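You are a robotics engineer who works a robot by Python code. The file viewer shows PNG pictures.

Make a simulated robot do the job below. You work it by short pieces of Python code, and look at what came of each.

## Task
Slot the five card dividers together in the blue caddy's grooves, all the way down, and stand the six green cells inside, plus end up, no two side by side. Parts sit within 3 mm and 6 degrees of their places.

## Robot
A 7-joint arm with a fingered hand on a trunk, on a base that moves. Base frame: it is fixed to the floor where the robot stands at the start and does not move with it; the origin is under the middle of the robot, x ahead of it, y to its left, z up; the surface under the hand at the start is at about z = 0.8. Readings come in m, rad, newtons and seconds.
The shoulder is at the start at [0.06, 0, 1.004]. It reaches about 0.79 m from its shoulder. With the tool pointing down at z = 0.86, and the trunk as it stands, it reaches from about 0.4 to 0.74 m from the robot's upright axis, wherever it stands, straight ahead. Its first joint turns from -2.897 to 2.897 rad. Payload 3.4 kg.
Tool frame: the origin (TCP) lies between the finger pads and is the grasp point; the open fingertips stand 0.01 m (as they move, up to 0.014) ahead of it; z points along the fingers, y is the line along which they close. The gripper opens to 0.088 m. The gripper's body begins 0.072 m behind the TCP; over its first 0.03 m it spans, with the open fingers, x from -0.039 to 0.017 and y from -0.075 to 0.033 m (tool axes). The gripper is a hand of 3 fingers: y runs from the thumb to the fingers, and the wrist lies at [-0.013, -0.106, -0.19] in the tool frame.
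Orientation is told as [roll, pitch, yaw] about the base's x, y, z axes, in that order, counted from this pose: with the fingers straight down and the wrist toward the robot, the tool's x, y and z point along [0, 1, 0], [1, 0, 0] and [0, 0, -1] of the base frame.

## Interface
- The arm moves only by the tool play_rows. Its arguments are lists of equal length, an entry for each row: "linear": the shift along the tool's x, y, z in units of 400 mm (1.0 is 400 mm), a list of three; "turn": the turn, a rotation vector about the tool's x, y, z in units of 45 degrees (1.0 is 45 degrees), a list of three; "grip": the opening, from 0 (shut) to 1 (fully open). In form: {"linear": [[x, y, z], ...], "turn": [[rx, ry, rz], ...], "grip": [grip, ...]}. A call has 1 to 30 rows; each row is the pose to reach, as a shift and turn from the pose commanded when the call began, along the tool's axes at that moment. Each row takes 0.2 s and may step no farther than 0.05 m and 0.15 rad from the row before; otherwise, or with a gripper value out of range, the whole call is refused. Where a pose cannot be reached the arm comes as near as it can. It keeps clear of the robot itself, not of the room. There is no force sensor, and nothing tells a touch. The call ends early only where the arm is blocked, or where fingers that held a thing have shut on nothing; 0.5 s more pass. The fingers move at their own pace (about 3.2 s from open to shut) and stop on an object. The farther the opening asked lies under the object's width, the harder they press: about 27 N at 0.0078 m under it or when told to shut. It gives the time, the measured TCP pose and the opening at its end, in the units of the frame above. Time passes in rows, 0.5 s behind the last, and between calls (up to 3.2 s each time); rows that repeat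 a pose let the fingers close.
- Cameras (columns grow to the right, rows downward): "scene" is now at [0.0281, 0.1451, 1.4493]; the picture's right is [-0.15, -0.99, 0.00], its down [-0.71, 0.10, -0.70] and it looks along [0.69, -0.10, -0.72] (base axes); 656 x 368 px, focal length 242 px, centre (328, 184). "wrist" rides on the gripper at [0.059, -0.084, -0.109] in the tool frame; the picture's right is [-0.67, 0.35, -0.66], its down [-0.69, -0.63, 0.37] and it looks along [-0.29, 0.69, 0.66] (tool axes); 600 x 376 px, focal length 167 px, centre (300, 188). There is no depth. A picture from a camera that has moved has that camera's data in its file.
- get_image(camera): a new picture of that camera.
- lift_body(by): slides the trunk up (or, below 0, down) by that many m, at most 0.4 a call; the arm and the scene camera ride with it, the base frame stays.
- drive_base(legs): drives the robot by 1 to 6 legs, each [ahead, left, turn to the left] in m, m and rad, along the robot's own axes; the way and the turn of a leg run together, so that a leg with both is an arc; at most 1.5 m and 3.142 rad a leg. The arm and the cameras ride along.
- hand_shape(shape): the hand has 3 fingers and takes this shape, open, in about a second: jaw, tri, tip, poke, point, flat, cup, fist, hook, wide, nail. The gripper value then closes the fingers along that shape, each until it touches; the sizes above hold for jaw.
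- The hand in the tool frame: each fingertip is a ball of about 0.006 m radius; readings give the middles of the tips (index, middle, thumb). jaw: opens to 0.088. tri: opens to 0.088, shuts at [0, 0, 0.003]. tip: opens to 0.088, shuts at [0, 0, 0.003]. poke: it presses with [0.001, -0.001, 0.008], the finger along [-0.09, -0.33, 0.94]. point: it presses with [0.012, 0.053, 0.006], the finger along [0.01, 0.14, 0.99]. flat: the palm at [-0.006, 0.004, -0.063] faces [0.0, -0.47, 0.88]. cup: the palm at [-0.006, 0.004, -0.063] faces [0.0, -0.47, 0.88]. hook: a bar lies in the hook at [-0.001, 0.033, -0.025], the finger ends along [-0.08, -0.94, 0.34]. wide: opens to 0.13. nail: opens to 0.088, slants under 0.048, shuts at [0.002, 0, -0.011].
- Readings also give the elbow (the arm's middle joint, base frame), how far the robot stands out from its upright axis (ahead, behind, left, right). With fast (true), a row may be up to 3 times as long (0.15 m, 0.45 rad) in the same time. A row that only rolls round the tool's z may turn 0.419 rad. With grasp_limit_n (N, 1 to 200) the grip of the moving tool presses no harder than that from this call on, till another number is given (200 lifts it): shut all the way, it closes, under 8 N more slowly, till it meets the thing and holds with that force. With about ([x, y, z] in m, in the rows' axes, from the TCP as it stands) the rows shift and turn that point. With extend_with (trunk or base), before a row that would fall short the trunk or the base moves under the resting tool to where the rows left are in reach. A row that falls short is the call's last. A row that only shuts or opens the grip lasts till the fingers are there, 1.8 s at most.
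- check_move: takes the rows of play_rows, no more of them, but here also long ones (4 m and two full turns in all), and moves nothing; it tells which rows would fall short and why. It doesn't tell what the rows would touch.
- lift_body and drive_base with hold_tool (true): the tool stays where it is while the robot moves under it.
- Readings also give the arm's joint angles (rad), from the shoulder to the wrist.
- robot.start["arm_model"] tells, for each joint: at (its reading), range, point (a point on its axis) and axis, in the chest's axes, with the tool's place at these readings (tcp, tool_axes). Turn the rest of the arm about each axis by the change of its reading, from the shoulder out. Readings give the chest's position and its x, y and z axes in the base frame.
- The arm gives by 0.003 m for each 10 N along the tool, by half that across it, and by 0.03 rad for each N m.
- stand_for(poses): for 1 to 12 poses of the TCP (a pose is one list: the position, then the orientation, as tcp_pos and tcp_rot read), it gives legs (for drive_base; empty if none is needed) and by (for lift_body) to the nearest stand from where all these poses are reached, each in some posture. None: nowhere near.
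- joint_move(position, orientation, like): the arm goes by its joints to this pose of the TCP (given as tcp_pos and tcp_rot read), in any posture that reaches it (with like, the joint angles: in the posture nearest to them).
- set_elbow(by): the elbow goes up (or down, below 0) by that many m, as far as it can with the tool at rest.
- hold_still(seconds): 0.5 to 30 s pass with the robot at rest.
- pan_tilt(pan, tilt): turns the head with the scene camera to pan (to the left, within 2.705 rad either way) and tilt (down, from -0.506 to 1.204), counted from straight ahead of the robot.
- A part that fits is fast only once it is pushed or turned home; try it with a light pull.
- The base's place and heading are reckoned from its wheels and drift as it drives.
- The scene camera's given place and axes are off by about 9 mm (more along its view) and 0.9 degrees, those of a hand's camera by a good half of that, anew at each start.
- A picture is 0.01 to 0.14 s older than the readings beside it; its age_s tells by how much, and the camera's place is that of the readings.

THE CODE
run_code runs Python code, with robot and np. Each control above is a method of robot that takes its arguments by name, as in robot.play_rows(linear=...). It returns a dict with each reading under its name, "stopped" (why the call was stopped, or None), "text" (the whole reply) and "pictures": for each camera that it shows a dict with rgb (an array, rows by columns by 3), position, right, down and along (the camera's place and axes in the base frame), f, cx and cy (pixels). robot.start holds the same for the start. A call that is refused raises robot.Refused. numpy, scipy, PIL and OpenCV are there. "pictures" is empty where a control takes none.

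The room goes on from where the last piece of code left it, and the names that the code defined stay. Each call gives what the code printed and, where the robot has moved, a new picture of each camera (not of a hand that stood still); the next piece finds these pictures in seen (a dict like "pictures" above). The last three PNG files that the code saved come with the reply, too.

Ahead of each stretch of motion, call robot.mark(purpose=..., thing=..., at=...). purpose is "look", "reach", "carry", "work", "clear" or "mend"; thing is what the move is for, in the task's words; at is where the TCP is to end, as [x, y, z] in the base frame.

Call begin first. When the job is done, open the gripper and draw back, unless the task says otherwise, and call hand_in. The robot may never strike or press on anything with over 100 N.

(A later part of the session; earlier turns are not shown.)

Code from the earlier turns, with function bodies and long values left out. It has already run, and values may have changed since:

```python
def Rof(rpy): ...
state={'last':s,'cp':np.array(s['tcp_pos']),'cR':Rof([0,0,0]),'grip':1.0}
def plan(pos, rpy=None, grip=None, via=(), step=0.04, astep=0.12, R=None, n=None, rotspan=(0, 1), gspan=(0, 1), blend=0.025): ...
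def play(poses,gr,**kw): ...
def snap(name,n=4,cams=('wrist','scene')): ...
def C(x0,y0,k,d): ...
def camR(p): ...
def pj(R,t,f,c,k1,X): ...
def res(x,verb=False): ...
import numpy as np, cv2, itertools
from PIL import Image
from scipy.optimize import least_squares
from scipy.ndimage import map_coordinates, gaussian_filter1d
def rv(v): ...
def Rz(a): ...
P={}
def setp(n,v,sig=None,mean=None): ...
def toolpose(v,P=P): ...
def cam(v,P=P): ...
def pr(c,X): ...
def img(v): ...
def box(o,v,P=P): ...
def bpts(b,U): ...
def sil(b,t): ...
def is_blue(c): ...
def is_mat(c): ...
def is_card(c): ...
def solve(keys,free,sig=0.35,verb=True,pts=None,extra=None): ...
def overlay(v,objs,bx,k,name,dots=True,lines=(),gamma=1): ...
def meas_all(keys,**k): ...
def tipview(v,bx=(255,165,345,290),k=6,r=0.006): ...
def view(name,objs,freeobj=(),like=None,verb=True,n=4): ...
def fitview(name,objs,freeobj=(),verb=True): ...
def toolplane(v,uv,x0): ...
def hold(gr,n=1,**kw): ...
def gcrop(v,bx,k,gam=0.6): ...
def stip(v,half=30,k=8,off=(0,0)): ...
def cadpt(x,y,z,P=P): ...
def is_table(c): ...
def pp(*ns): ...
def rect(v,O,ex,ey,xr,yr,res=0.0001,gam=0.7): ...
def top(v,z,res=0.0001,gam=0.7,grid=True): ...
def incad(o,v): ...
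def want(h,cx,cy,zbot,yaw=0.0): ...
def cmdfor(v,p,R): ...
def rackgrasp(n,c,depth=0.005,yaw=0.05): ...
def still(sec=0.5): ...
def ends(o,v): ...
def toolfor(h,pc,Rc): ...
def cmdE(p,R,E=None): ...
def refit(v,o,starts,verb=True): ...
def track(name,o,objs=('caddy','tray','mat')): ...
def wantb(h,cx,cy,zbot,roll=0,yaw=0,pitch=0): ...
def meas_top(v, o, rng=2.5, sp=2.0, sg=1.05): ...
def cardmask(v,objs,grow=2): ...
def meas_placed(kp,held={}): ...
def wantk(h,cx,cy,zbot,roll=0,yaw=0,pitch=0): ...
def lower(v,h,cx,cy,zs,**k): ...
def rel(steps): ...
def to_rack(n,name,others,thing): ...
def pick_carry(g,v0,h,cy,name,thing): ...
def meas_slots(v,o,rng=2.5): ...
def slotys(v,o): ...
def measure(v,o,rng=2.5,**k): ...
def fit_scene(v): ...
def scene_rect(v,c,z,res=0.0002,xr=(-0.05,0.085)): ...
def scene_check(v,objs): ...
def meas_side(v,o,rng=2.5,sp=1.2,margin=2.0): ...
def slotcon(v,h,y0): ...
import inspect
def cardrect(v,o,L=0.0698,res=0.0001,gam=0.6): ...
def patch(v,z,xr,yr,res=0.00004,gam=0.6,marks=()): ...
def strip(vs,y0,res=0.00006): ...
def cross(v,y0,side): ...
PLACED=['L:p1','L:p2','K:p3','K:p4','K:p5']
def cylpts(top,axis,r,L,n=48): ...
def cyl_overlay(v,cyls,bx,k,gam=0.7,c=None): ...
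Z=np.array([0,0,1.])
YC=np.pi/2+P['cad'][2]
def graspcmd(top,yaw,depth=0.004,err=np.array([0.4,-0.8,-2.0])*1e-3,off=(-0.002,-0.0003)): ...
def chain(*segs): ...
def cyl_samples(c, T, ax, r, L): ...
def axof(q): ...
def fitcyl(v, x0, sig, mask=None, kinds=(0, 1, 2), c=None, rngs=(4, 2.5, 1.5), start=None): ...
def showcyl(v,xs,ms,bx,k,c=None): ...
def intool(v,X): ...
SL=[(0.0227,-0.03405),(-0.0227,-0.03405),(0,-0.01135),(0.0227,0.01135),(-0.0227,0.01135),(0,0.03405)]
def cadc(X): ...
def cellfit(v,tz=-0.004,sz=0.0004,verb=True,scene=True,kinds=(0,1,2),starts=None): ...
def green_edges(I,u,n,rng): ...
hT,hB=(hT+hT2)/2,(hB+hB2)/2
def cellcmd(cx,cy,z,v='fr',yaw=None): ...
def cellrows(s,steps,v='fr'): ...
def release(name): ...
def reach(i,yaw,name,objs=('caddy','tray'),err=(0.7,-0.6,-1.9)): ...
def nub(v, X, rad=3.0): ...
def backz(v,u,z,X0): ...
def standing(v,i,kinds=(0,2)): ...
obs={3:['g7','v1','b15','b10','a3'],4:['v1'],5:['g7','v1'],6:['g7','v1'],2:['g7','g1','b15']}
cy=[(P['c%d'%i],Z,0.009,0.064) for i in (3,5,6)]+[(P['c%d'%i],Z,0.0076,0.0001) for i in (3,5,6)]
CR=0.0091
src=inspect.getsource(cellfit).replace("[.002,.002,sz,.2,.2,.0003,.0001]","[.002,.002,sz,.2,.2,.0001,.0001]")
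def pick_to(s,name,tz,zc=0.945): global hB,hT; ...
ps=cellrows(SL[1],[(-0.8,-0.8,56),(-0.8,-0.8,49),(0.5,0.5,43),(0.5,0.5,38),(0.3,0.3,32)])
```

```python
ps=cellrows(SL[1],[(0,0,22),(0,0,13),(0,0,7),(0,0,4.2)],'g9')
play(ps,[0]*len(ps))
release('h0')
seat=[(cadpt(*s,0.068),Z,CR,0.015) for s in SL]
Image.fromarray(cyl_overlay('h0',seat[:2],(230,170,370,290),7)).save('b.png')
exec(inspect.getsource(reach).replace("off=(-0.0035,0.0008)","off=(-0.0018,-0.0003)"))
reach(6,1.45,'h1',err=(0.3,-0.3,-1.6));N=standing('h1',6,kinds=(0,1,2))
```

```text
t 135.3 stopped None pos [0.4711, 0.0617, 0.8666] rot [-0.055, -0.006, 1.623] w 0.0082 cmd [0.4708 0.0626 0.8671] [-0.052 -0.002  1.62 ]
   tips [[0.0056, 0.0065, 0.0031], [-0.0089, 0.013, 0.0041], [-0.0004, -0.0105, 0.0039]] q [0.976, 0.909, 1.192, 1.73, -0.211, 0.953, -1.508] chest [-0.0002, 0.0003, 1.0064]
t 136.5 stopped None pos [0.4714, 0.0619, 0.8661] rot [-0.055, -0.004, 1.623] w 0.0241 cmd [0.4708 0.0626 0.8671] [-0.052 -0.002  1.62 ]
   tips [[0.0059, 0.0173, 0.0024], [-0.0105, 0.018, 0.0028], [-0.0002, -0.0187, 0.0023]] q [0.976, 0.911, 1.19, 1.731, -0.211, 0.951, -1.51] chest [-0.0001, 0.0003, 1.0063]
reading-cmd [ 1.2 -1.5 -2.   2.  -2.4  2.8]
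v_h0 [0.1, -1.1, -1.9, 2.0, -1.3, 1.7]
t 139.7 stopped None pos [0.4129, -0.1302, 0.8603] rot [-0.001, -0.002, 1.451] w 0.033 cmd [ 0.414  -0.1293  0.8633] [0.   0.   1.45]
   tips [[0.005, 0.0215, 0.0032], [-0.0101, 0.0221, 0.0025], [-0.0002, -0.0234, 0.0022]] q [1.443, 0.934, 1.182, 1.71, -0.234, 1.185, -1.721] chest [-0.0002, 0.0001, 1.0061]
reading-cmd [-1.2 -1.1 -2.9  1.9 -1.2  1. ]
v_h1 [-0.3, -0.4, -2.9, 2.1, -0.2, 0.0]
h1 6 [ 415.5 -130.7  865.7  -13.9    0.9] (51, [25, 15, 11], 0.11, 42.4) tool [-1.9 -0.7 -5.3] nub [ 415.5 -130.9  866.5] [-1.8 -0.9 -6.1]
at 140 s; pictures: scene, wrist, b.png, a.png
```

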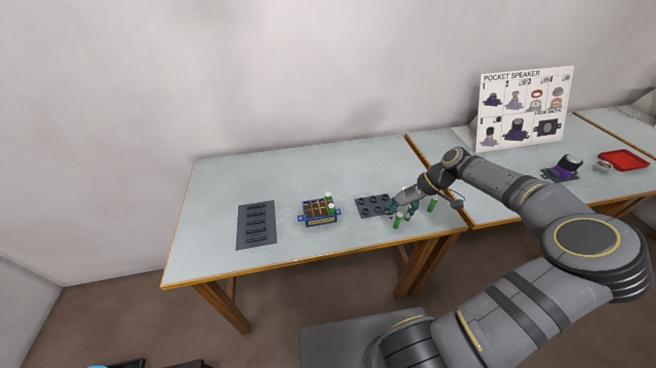

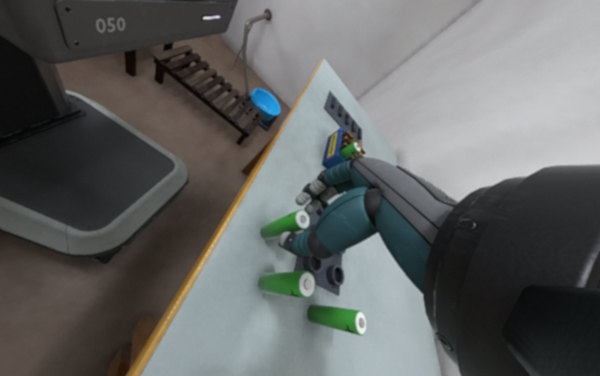

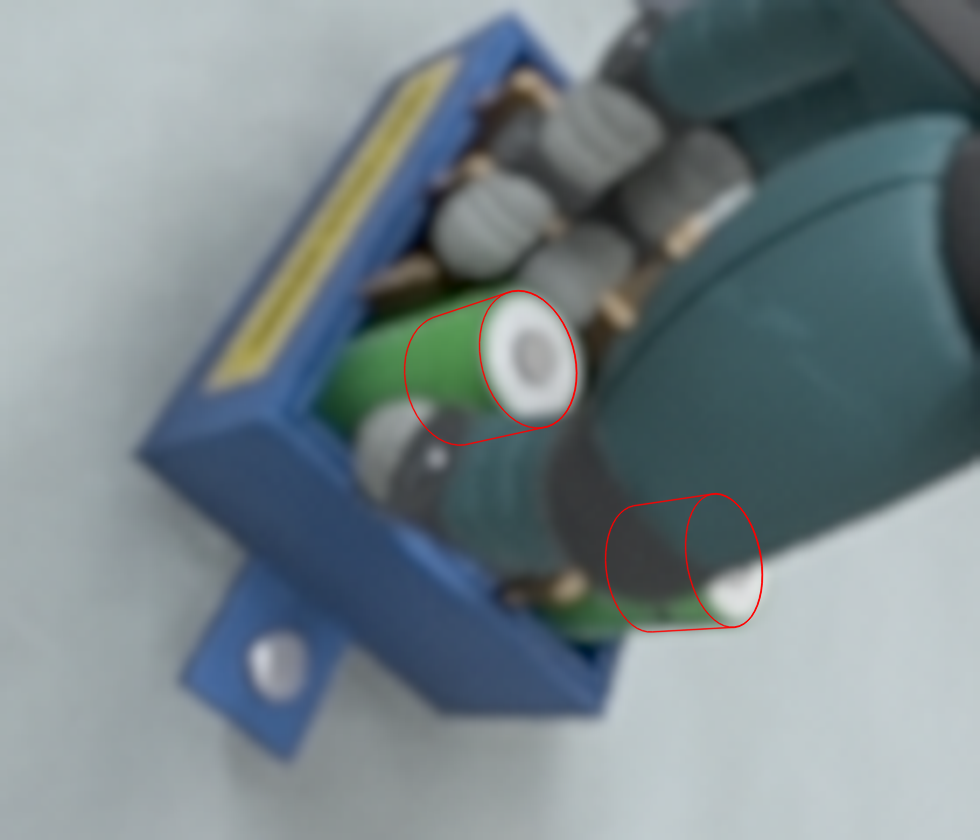

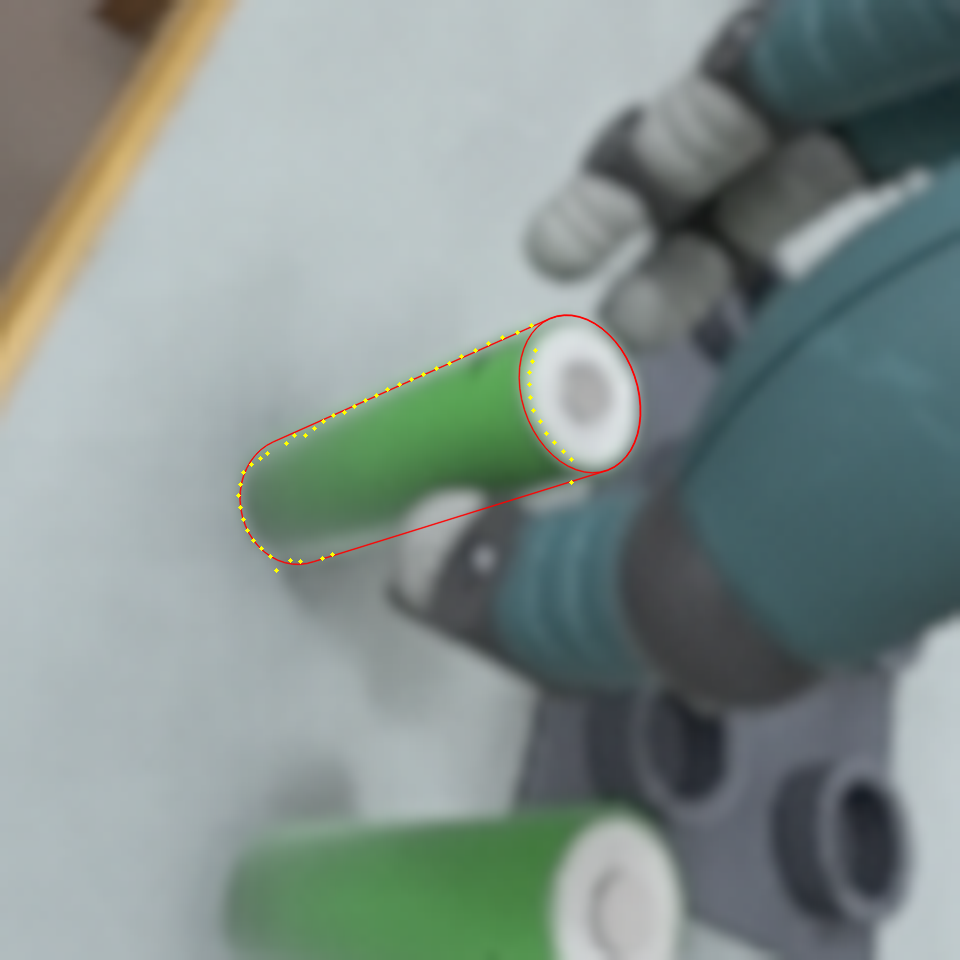

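```python
G=0.12
def pick_to(s,name,tz,zc=0.948):
    global hT,hB
    hold(G,1,grasp_limit_n=8)
    t=np.array(state['last']['fingertips']);assert t[:2,1].mean()-t[2,1]>0.021
    R=Rof([0,0,YC]);p=cadpt(*s,0.052+0.007)-R@np.array([-0.002,0,0.064+tz])-P['v_fr'][:3]
    c0=state['cp']
    pl=chain(dict(pos=p+[0,0,0.012],R=R,via=[np.r_[c0[:2],zc],np.r_[p[:2],zc]],step=0.03,rotspan=(0.2,0.9),astep=0.13,blend=0.03),dict(pos=p,n=2))
    robot.mark(purpose='carry',thing='green cell',at=[float(x) for x in p-[0,0,0.055]])
    play(*pl);view(name,['caddy','mat'],verb=False);pp('v_'+name);hT,hB=cellfit(name,tz)
setp('v_fr',np.array([0.3,-0.6,-1.2,0.5,0.7,0])*1e-3)
pick_to(SL[2],'h2',-0.0053)
overlay('h2',PLACED,(215,165,315,275),9,'b.png',gamma=0.7)
```

```text
t 141.0 stopped None pos [0.4129, -0.1303, 0.8603] rot [-0.001, -0.002, 1.451] w 0.0151 cmd [ 0.414  -0.1293  0.8633] [0.   0.   1.45]
   tips [[0.0052, 0.0115, 0.0037], [-0.0096, 0.0128, 0.0031], [0.0003, -0.0122, 0.0016]] q [1.443, 0.934, 1.182, 1.71, -0.234, 1.185, -1.723] chest [-0.0002, 0.0002, 1.0061]
t 144.7 stopped None pos [0.498, 0.0883, 0.9183] rot [0.002, 0.001, 1.615] w 0.0148 cmd [0.4963 0.087  0.9206] [0.    0.    1.621]
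   tips [[0.0056, 0.0109, 0.003], [-0.0086, 0.0123, 0.0028], [0.0007, -0.0115, 0.0024]] q [0.808, 0.897, 1.197, 1.492, -0.194, 1.133, -1.375] chest [0.0, 0.0004, 1.0064]
reading-cmd [ 1.2  1.4 -1.1 -1.1  2.  -5.6]
v_h2 [0.9, 1.7, -2.1, -2.8, 3.5, -5.3]
h2 (44, [28, 10, 6], 0.12, 37.4) tool top [-2.2  0.3 -5.4] bot [-1.8 -0.7 58.6] | caddy top [  0.9  -8.7 122.2] bot [ 0.3 -9.9 58.3] tilt [0.008 0.019] r 9.26
at 145 s; pictures: scene, wrist, a.png, b.png
```

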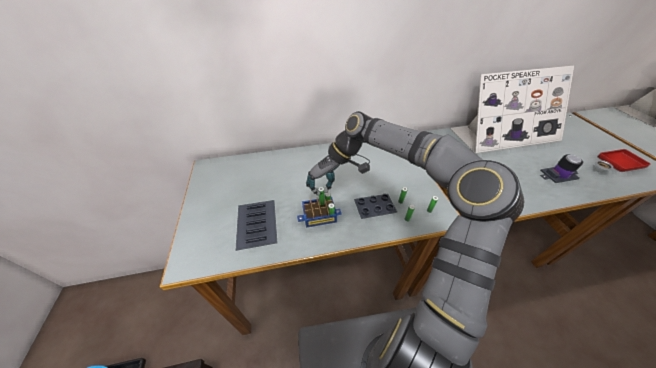

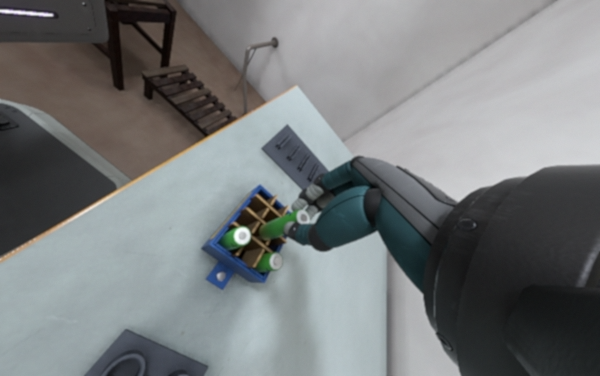

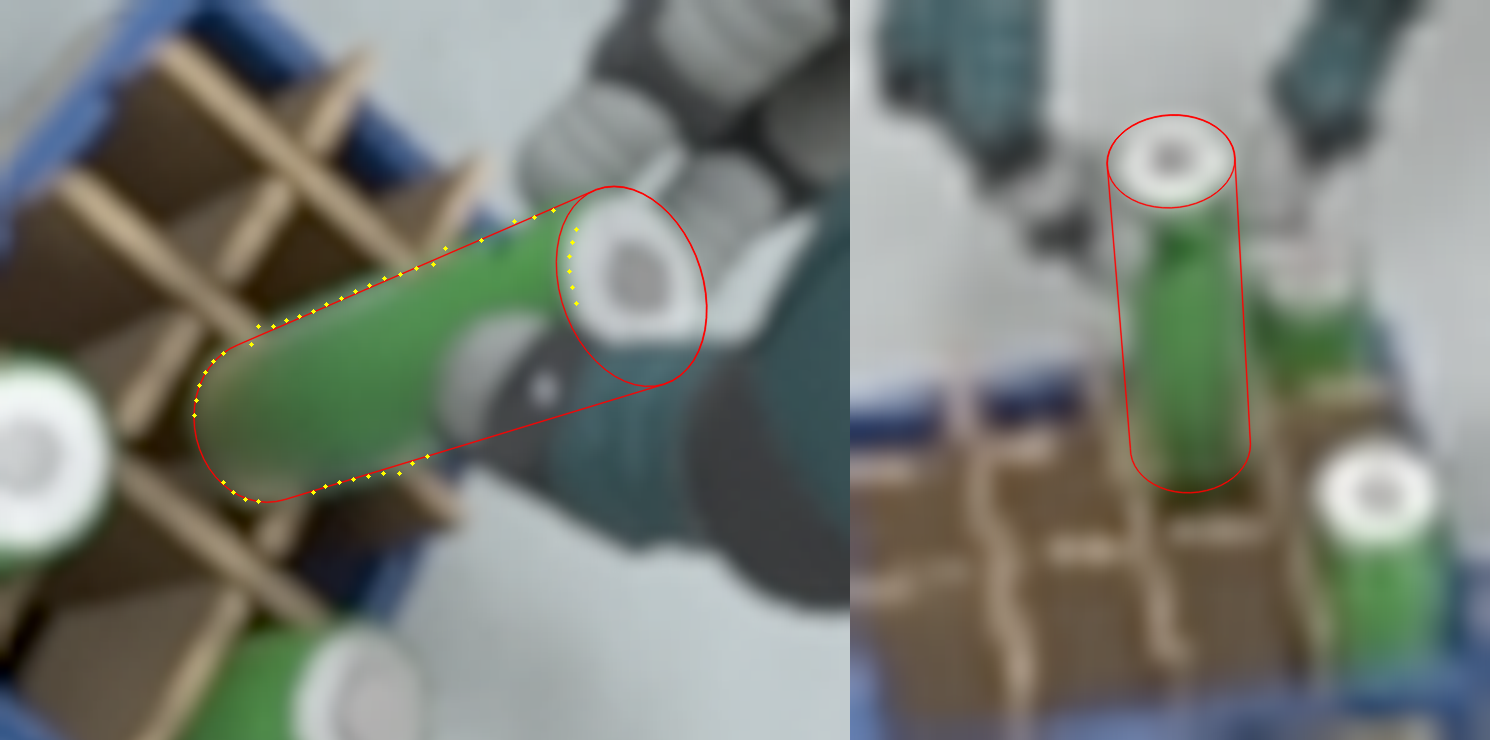

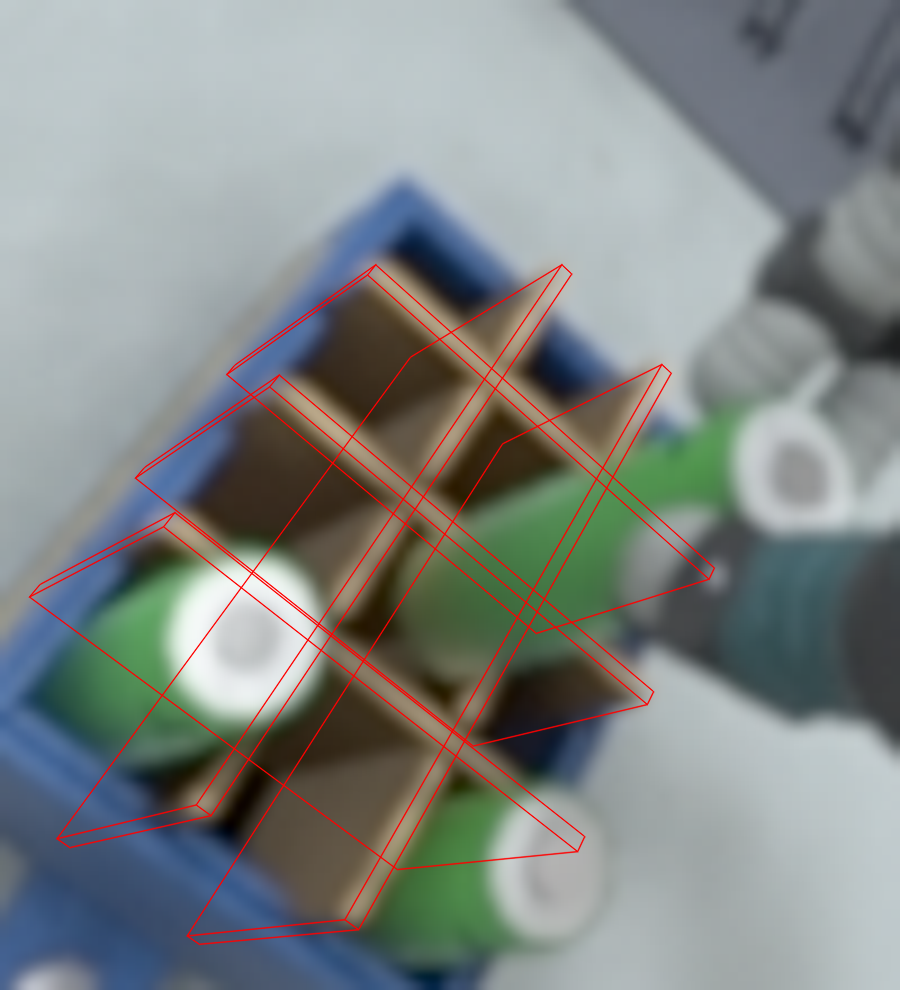

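```python
setp('v_fr',np.array([0.7,1.0,-2.0,-2.5,3,-4])*1e-3)
ps=cellrows(SL[2],[(0.1,0,54.5)])
play(ps,[G]*len(ps))
view('h3',['caddy','mat'],verb=False);pp('v_h3');r_=cellfit('h3',-0.0053)
p,R=toolpose('h3');print(cadc(p+R@hB))
```

```text
t 145.3 stopped None pos [0.4958, 0.087, 0.9149] rot [-0.012, -0.014, 1.621] w 0.0148 cmd [0.4958 0.0851 0.9167] [-0.008 -0.019  1.625]
   tips [[0.0056, 0.0109, 0.003], [-0.0086, 0.0123, 0.0028], [0.0007, -0.0115, 0.0024]] q [0.831, 0.906, 1.206, 1.511, -0.19, 1.119, -1.403] chest [0.0, 0.0004, 1.0064]
reading-cmd [ 0.7  1.5 -1.6 -4.4 -3.8 -3.7]
v_h3 [0.2, 1.1, -1.7, -5.2, -2.1, -0.6]
h3 (39, [29, 4, 6], 0.15, 31.7) tool top [-2.1  0.  -5.3] bot [ 0.3 -3.6 58.5] | caddy top [ -0.6 -11.5 118.8] bot [ -2.3 -14.2  54.8] tilt [0.025 0.045] r 9.18
[ -0.1 -11.4  54.8]
at 145 s; pictures: scene, wrist, a.png
```

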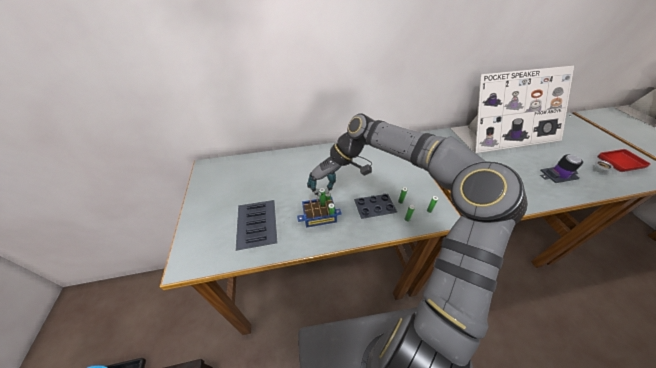

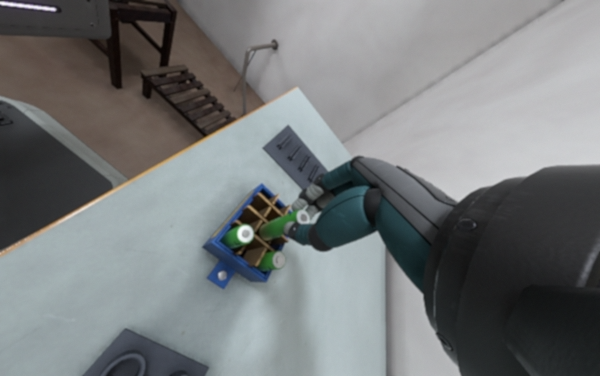

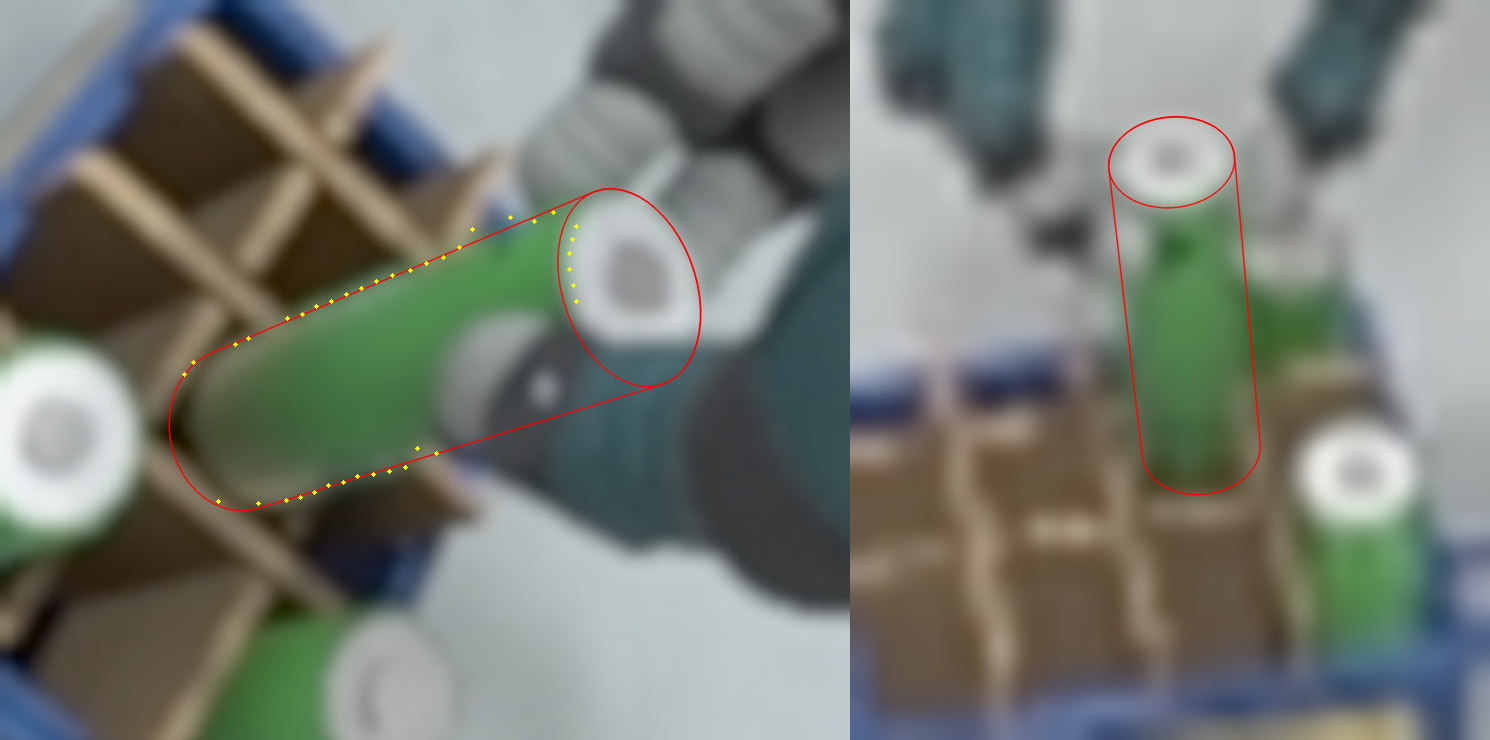

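```python
rel([(0.2,0.1,-3),(0.2,0.1,-7)])
view('h4',['caddy','mat'],verb=False);pp('v_h4')
p,R=toolpose('h4');print(cadc(p+R@hB))
Image.fromarray(np.hstack([gcrop(v,(240,190,325,265),9,0.7) for v in('h3','h4')])).save('a.png')
```

```text
t 146.1 stopped None pos [0.4982, 0.0849, 0.9084] rot [-0.012, -0.014, 1.621] w 0.0148 cmd [0.496  0.0853 0.9097] [-0.008 -0.019  1.625]
   tips [[0.0056, 0.0109, 0.003], [-0.0086, 0.0123, 0.0028], [0.0007, -0.0115, 0.0024]] q [0.827, 0.918, 1.196, 1.513, -0.197, 1.108, -1.41] chest [0.0, 0.0004, 1.0064]
reading-cmd [ 1.8 -0.5 -1.3 -4.4 -3.8 -3.7]
v_h4 [0.9, 0.0, -1.8, -5.4, -1.4, -0.4]
[  0.7 -12.4  47.7]
at 146 s; pictures: scene, wrist, a.png
```

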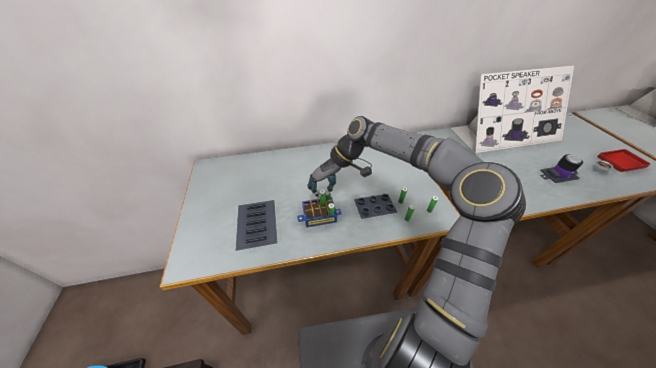

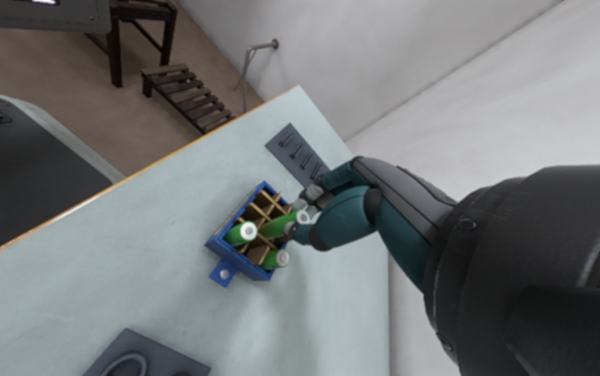

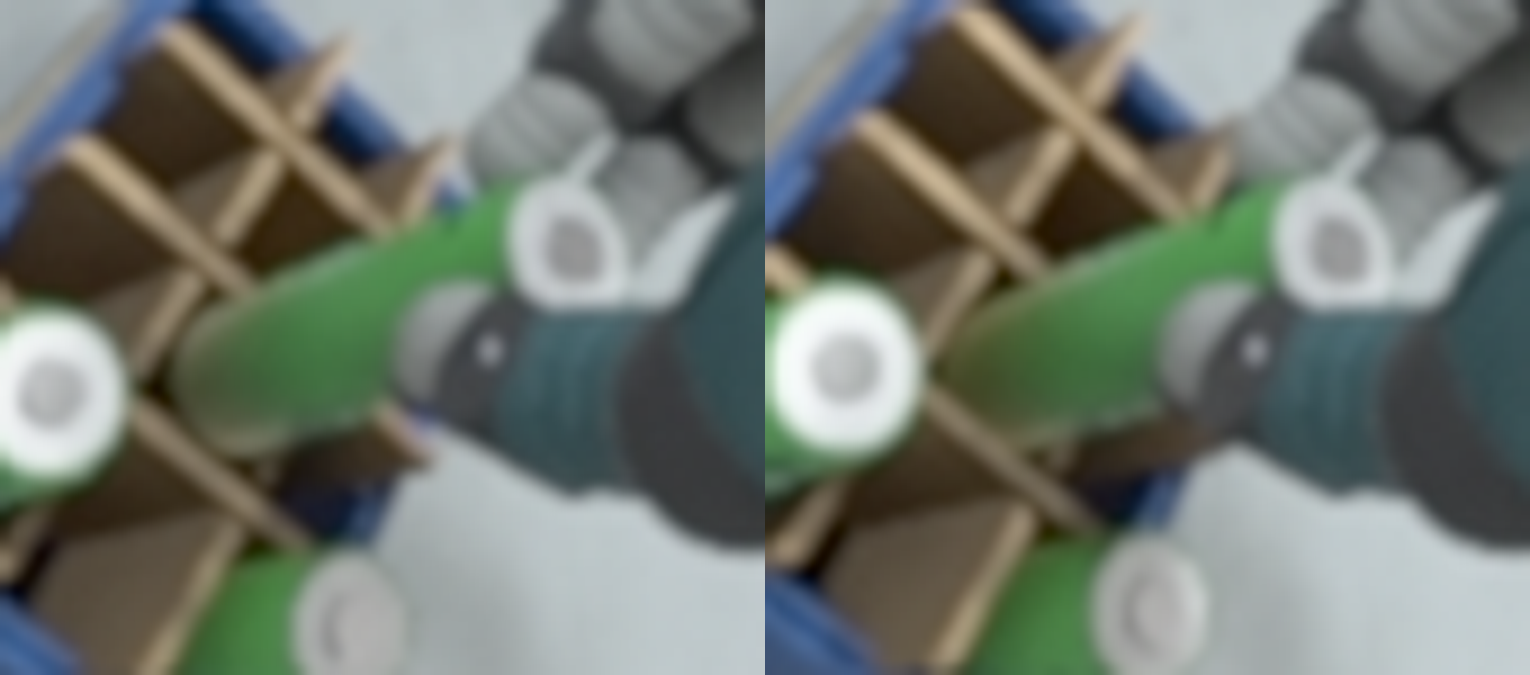

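```python
rel([(-0.2,1.0,-9),(-0.3,1.5,-21),(-0.3,1.6,-33),(-0.3,1.6,-40),(-0.3,1.6,-43.1)])
assert state['last']['tcp_pos'][2]-state['cp'][2]<0.001
release('h5')
Image.fromarray(cyl_overlay('h5',seat[:3],(220,170,370,300),7)).save('b.png')
P['c3']=np.array([0.5113,-0.1828,0.8657]);P['c5'][2]=0.8657;P['c4'][2]=0.8657
reach(3,1.4,'h6',err=(0.1,-0.3,-2.0));N=standing('h6',3,kinds=(0,1,2))
```

```text
t 147.3 stopped None pos [0.4945, 0.0861, 0.8652] rot [-0.012, -0.014, 1.621] w 0.0148 cmd [0.4956 0.0868 0.8666] [-0.008 -0.019  1.625]
   tips [[0.0056, 0.0109, 0.003], [-0.0086, 0.0123, 0.0028], [0.0007, -0.0115, 0.0024]] q [0.813, 0.977, 1.141, 1.567, -0.229, 1.014, -1.443] chest [-0.0001, 0.0003, 1.0065]
t 148.7 stopped None pos [0.4942, 0.0862, 0.8643] rot [-0.012, -0.014, 1.621] w 0.0237 cmd [0.4956 0.0868 0.8666] [-0.008 -0.019  1.625]
   tips [[0.0044, 0.0167, 0.0028], [-0.009, 0.0169, 0.0025], [0.0, -0.0184, 0.0015]] q [0.815, 0.977, 1.141, 1.569, -0.23, 1.014, -1.443] chest [0.0, 0.0004, 1.0064]
reading-cmd [-1.5 -1.  -2.1 -4.4 -3.8 -3.7]
v_h5 [-1.5, -0.1, -2.7, -5.1, -1.8, -0.4]
t 152.2 stopped None pos [0.5078, -0.1813, 0.8609] rot [0.003, -0.001, 1.403] w 0.0335 cmd [ 0.5095 -0.1819  0.8637] [0.  0.  1.4]
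   tips [[0.006, 0.0213, 0.0033], [-0.0081, 0.0215, 0.0024], [0.0002, -0.0229, 0.002]] q [1.049, 1.161, 1.023, 1.026, -0.274, 1.435, -1.724] chest [-0.0001, 0.0001, 1.0062]
reading-cmd [-0.9 -0.4 -2.7  1.5  2.8  3. ]
v_h6 [-0.9, -0.3, -2.7, -0.5, 3.2, 1.8]
h6 3 [ 5.109e+02 -1.830e+02  8.657e+02 -1.640e+01  6.000e-01] (51, [27, 13, 11], 0.15, 39.9) tool [-2.4 -0.4 -4.6] nub [ 510.6 -183.4  866.5] [-2.2 -0.9 -5.5]
at 152 s; pictures: scene, wrist, b.png, a.png
```

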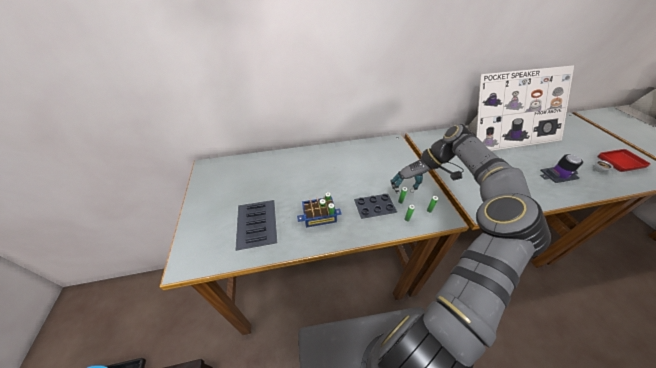

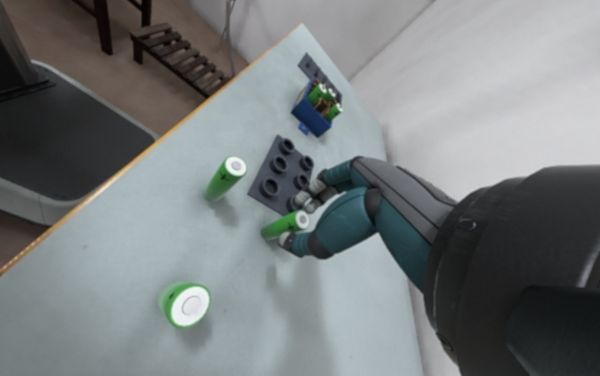

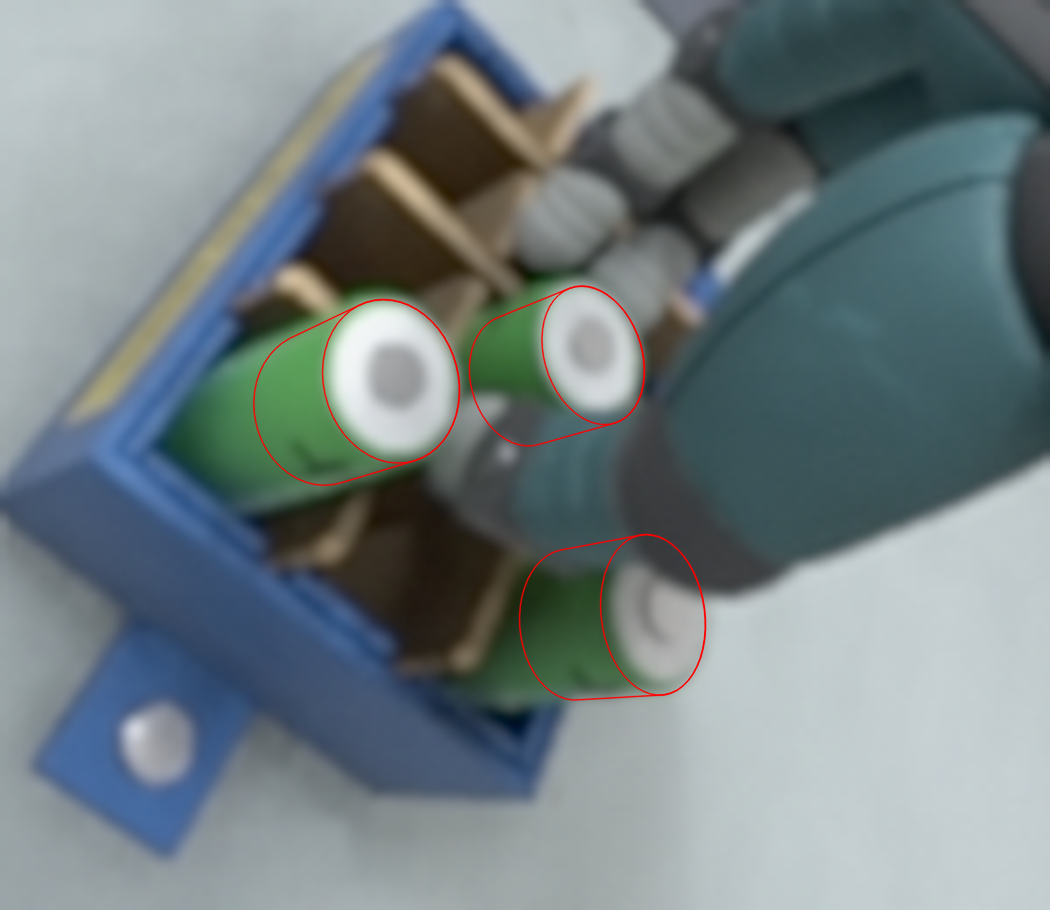

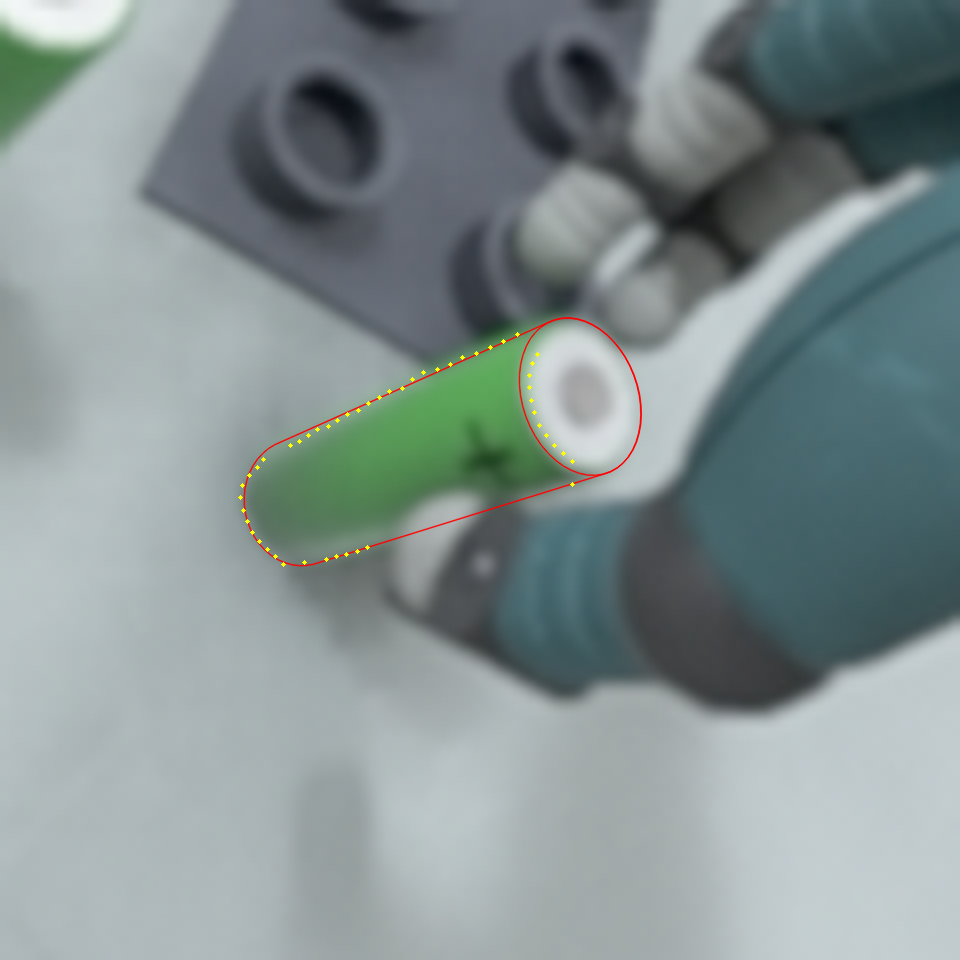

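```python
setp('v_fr',np.array([0.5,0.4,-1.8,-2.5,1.5,-2])*1e-3)
pick_to(SL[3],'h7',-0.0046)
Image.fromarray(cyl_overlay('h6',[(P['c%d'%i],Z,CR,0.064) for i in (4,5)],(140,140,280,340),5)).save('b.png')
```

```text
t 153.8 stopped None pos [0.5079, -0.1813, 0.8613] rot [0.001, -0.001, 1.403] w 0.0135 cmd [ 0.5095 -0.1819  0.8637] [0.  0.  1.4]
   tips [[0.0048, 0.0117, 0.0024], [-0.0106, 0.0125, 0.0033], [-0.0002, -0.0135, 0.0022]] q [1.049, 1.161, 1.023, 1.026, -0.274, 1.435, -1.724] chest [0.0, 0.0001, 1.0062]
t 157.9 stopped None pos [0.5188, 0.1081, 0.9203] rot [0.005, -0.001, 1.621] w 0.0128 cmd [0.5176 0.1098 0.9219] [0.    0.    1.621]
   tips [[0.0048, 0.0117, 0.0024], [-0.0092, 0.0118, 0.0035], [-0.0002, -0.0135, 0.0022]] q [0.681, 0.949, 1.164, 1.353, -0.222, 1.173, -1.346] chest [0.0, 0.0004, 1.0059]
reading-cmd [ 1.3 -1.8 -1.5  0.7  5.   0.4]
v_h7 [0.7, -1.4, -2.3, 0.9, 5.8, 1.6]
h7 (46, [32, 9, 5], 0.07, 41.7) tool top [-2.2 -0.8 -4.6] bot [-2.4 -0.7 59.4] | caddy top [ 23.1   8.8 122.4] bot [22.8  9.  58.4] tilt [ 0.004 -0.002] r 9.12
at 158 s; pictures: scene, wrist, a.png, b.png
```

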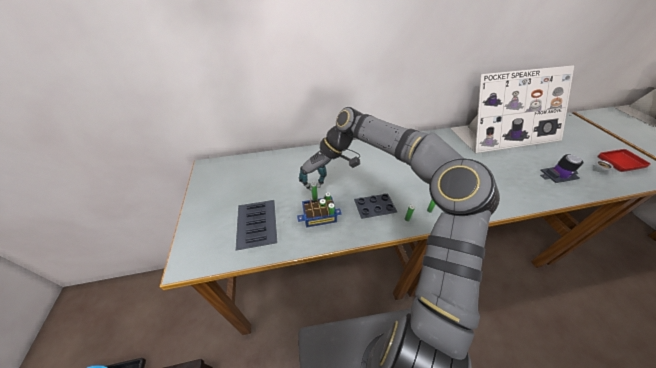

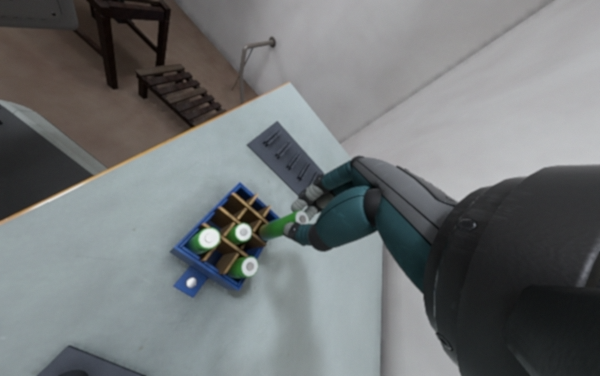

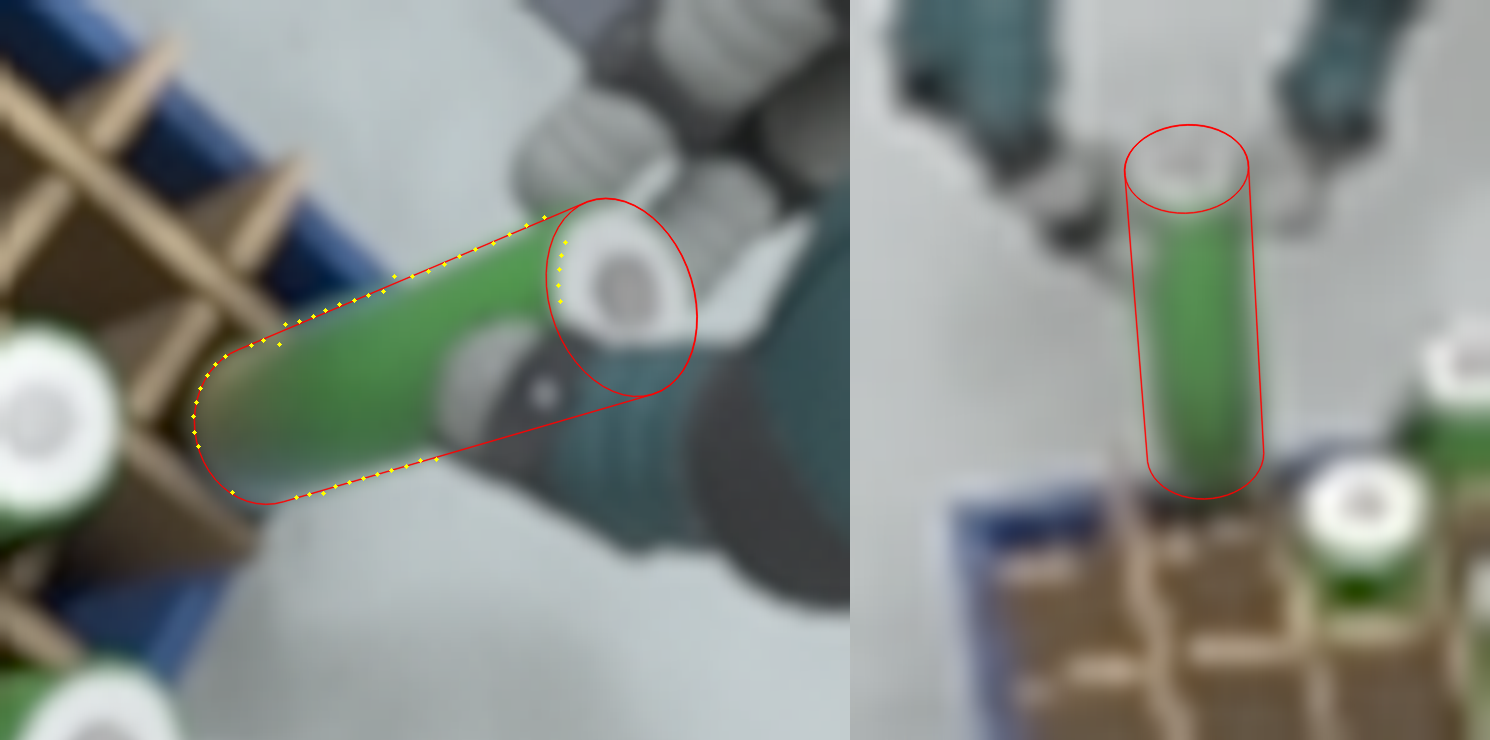

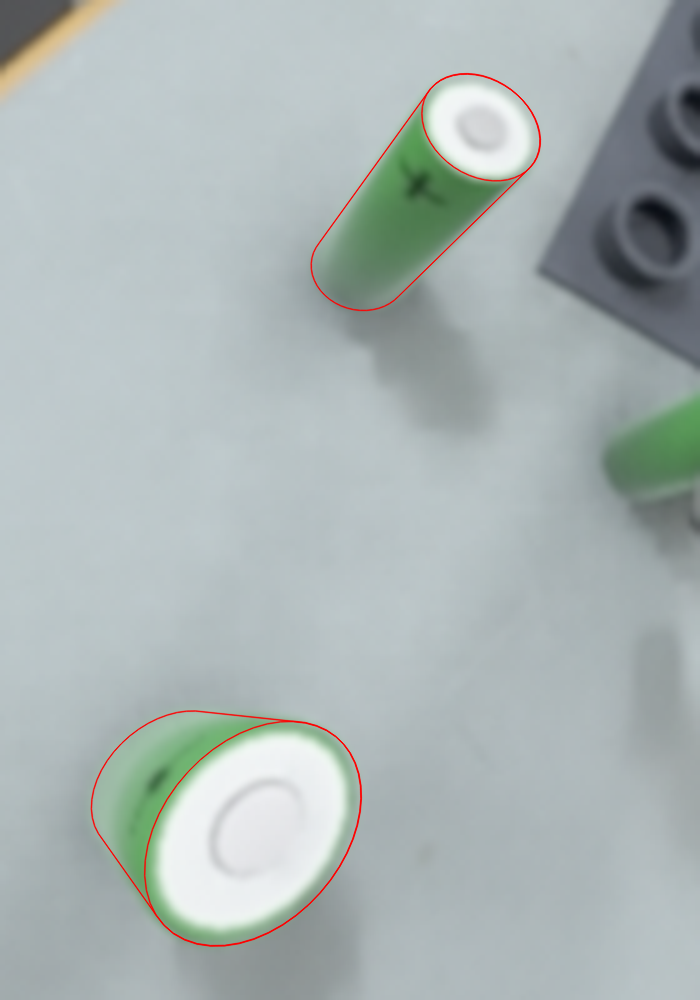

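```python
def where(name):
    view(name,['caddy','mat'],verb=False);pp('v_'+name);p,R=toolpose(name);b=cadc(p+R@hB);print('foot',b);return b
def pair(a,b): Image.fromarray(np.hstack([gcrop(v,(240,190,325,265),9,0.7) for v in(a,b)])).save('a.png')
rel([(0.8,2.1,-4.2)])
b=where('h8');pair('h7','h8')
```

```text
t 158.5 stopped None pos [0.5206, 0.1107, 0.9166] rot [0.003, -0.001, 1.621] w 0.0128 cmd [0.5183 0.1119 0.9177] [0.    0.    1.621]
   tips [[0.0048, 0.0117, 0.0024], [-0.0092, 0.0118, 0.0035], [-0.0002, -0.0135, 0.0022]] q [0.672, 0.956, 1.157, 1.349, -0.225, 1.166, -1.346] chest [0.0, 0.0004, 1.0059]
reading-cmd [ 2.4 -2.1 -0.9  0.8  3.   0.4]
v_h8 [1.4, -1.7, -1.4, 1.4, 4.9, 1.2]
foot [24.4 10.7 55.1]
at 159 s; pictures: scene, wrist, a.png
```

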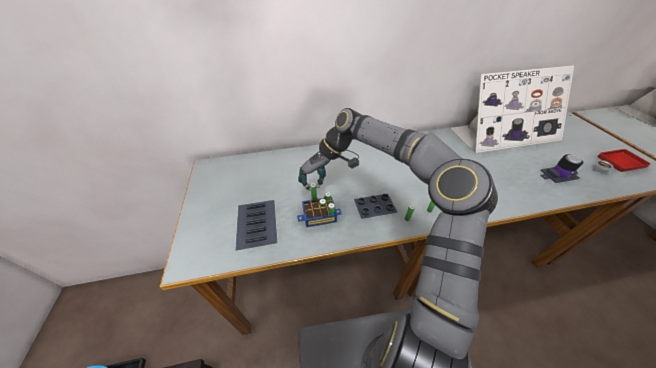

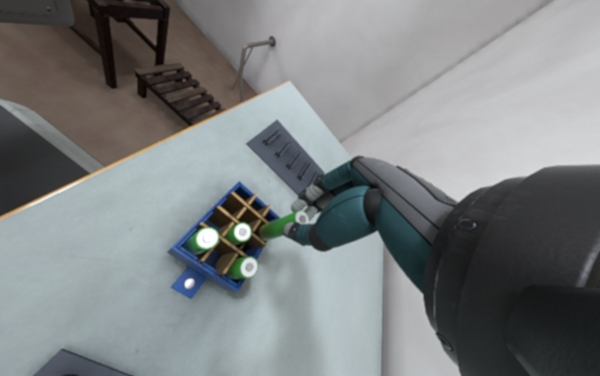

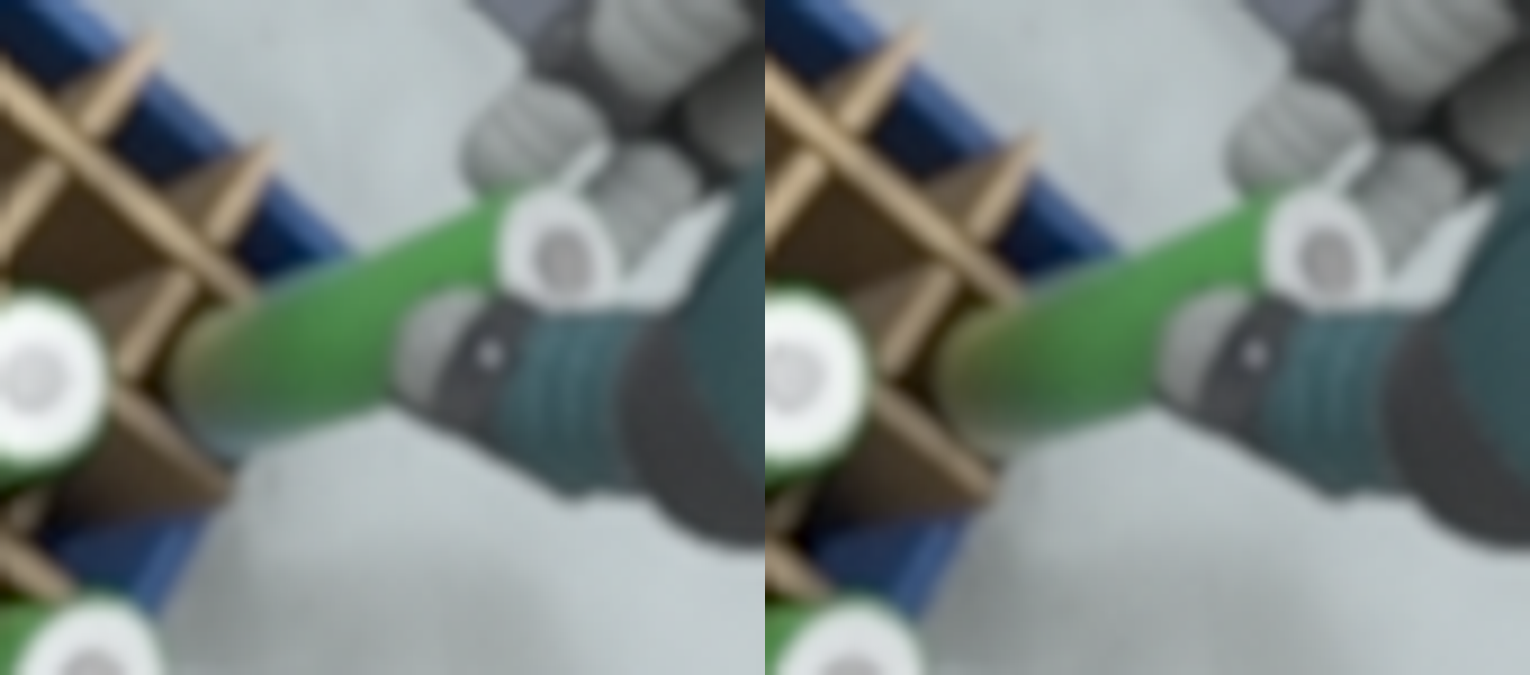

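```python
def nubshift(a,b):
    u=[]
    for v in(a,b):
        p,R=toolpose(v);u.append(pr(cam(v),p+R@hT))
    x,y=np.round(u[0]).astype(int);f_=lambda v:(img(v)[...,1]-.5*(img(v)[...,0]+img(v)[...,2]))
    A,B=f_(a),f_(b);best=None
    yy,xx=np.mgrid[y-6:y+1,x-11:x-1]
    for d in np.arange(-4,4.01,.1):
        q=map_coordinates(B,[yy-0.33*d,xx+d],order=1);c=np.corrcoef(q.ravel(),A[yy,xx].ravel())[0,1]
        if best is None or c>best[0]: best=(c,d)
    print('slip px',round(best[1],1));return best[1]
def free(a,b): return P['v_'+b][2]<-0.0003 and abs(nubshift(a,b))<0.8
rel([(-0.2,0.5,-2.5),(-0.5,0.5,-7)])
b=where('h9');pair('h8','h9')
if free('h8','h9'):
    dx,dy=22.4-b[0],11.35-b[1]
    rel([(dx,dy,-5),(dx,dy,-10),(dx,dy,33-b[2])])
    b=where('i0');pair('h9','i0');print(free('h8','i0'))
```

```text
t 159.4 stopped None pos [0.5195, 0.1112, 0.9078] rot [0.005, -0.001, 1.621] w 0.0123 cmd [0.5178 0.1124 0.9107] [0.    0.    1.621]
   tips [[0.0048, 0.0117, 0.0024], [-0.0091, 0.0106, 0.0035], [0.0012, -0.013, 0.0026]] q [0.674, 0.965, 1.15, 1.365, -0.229, 1.147, -1.351] chest [0.0, 0.0004, 1.0059]
reading-cmd [ 2.  -1.6 -2.2  0.7  5.   0.4]
v_h9 [0.9, -1.6, -2.4, 1.4, 6.2, 1.5]
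foot [23.3 11.4 47.1]
slip px -0.1
t 160.4 stopped None pos [0.5175, 0.1086, 0.8956] rot [0.005, -0.001, 1.621] w 0.0123 cmd [0.5169 0.1123 0.8966] [0.    0.    1.621]
   tips [[0.0048, 0.0117, 0.0024], [-0.0091, 0.0106, 0.0035], [0.0012, -0.013, 0.0026]] q [0.681, 0.977, 1.14, 1.395, -0.234, 1.115, -1.361] chest [0.0, 0.0004, 1.0059]
reading-cmd [ 0.9 -3.2 -0.8  0.7  5.   0.4]
v_i0 [-0.3, -1.9, -1.3, 1.2, 6.2, 1.6]
foot [21.1 11.1 34.1]
slip px 0.0
True
at 160 s; pictures: scene, wrist, a.png
```

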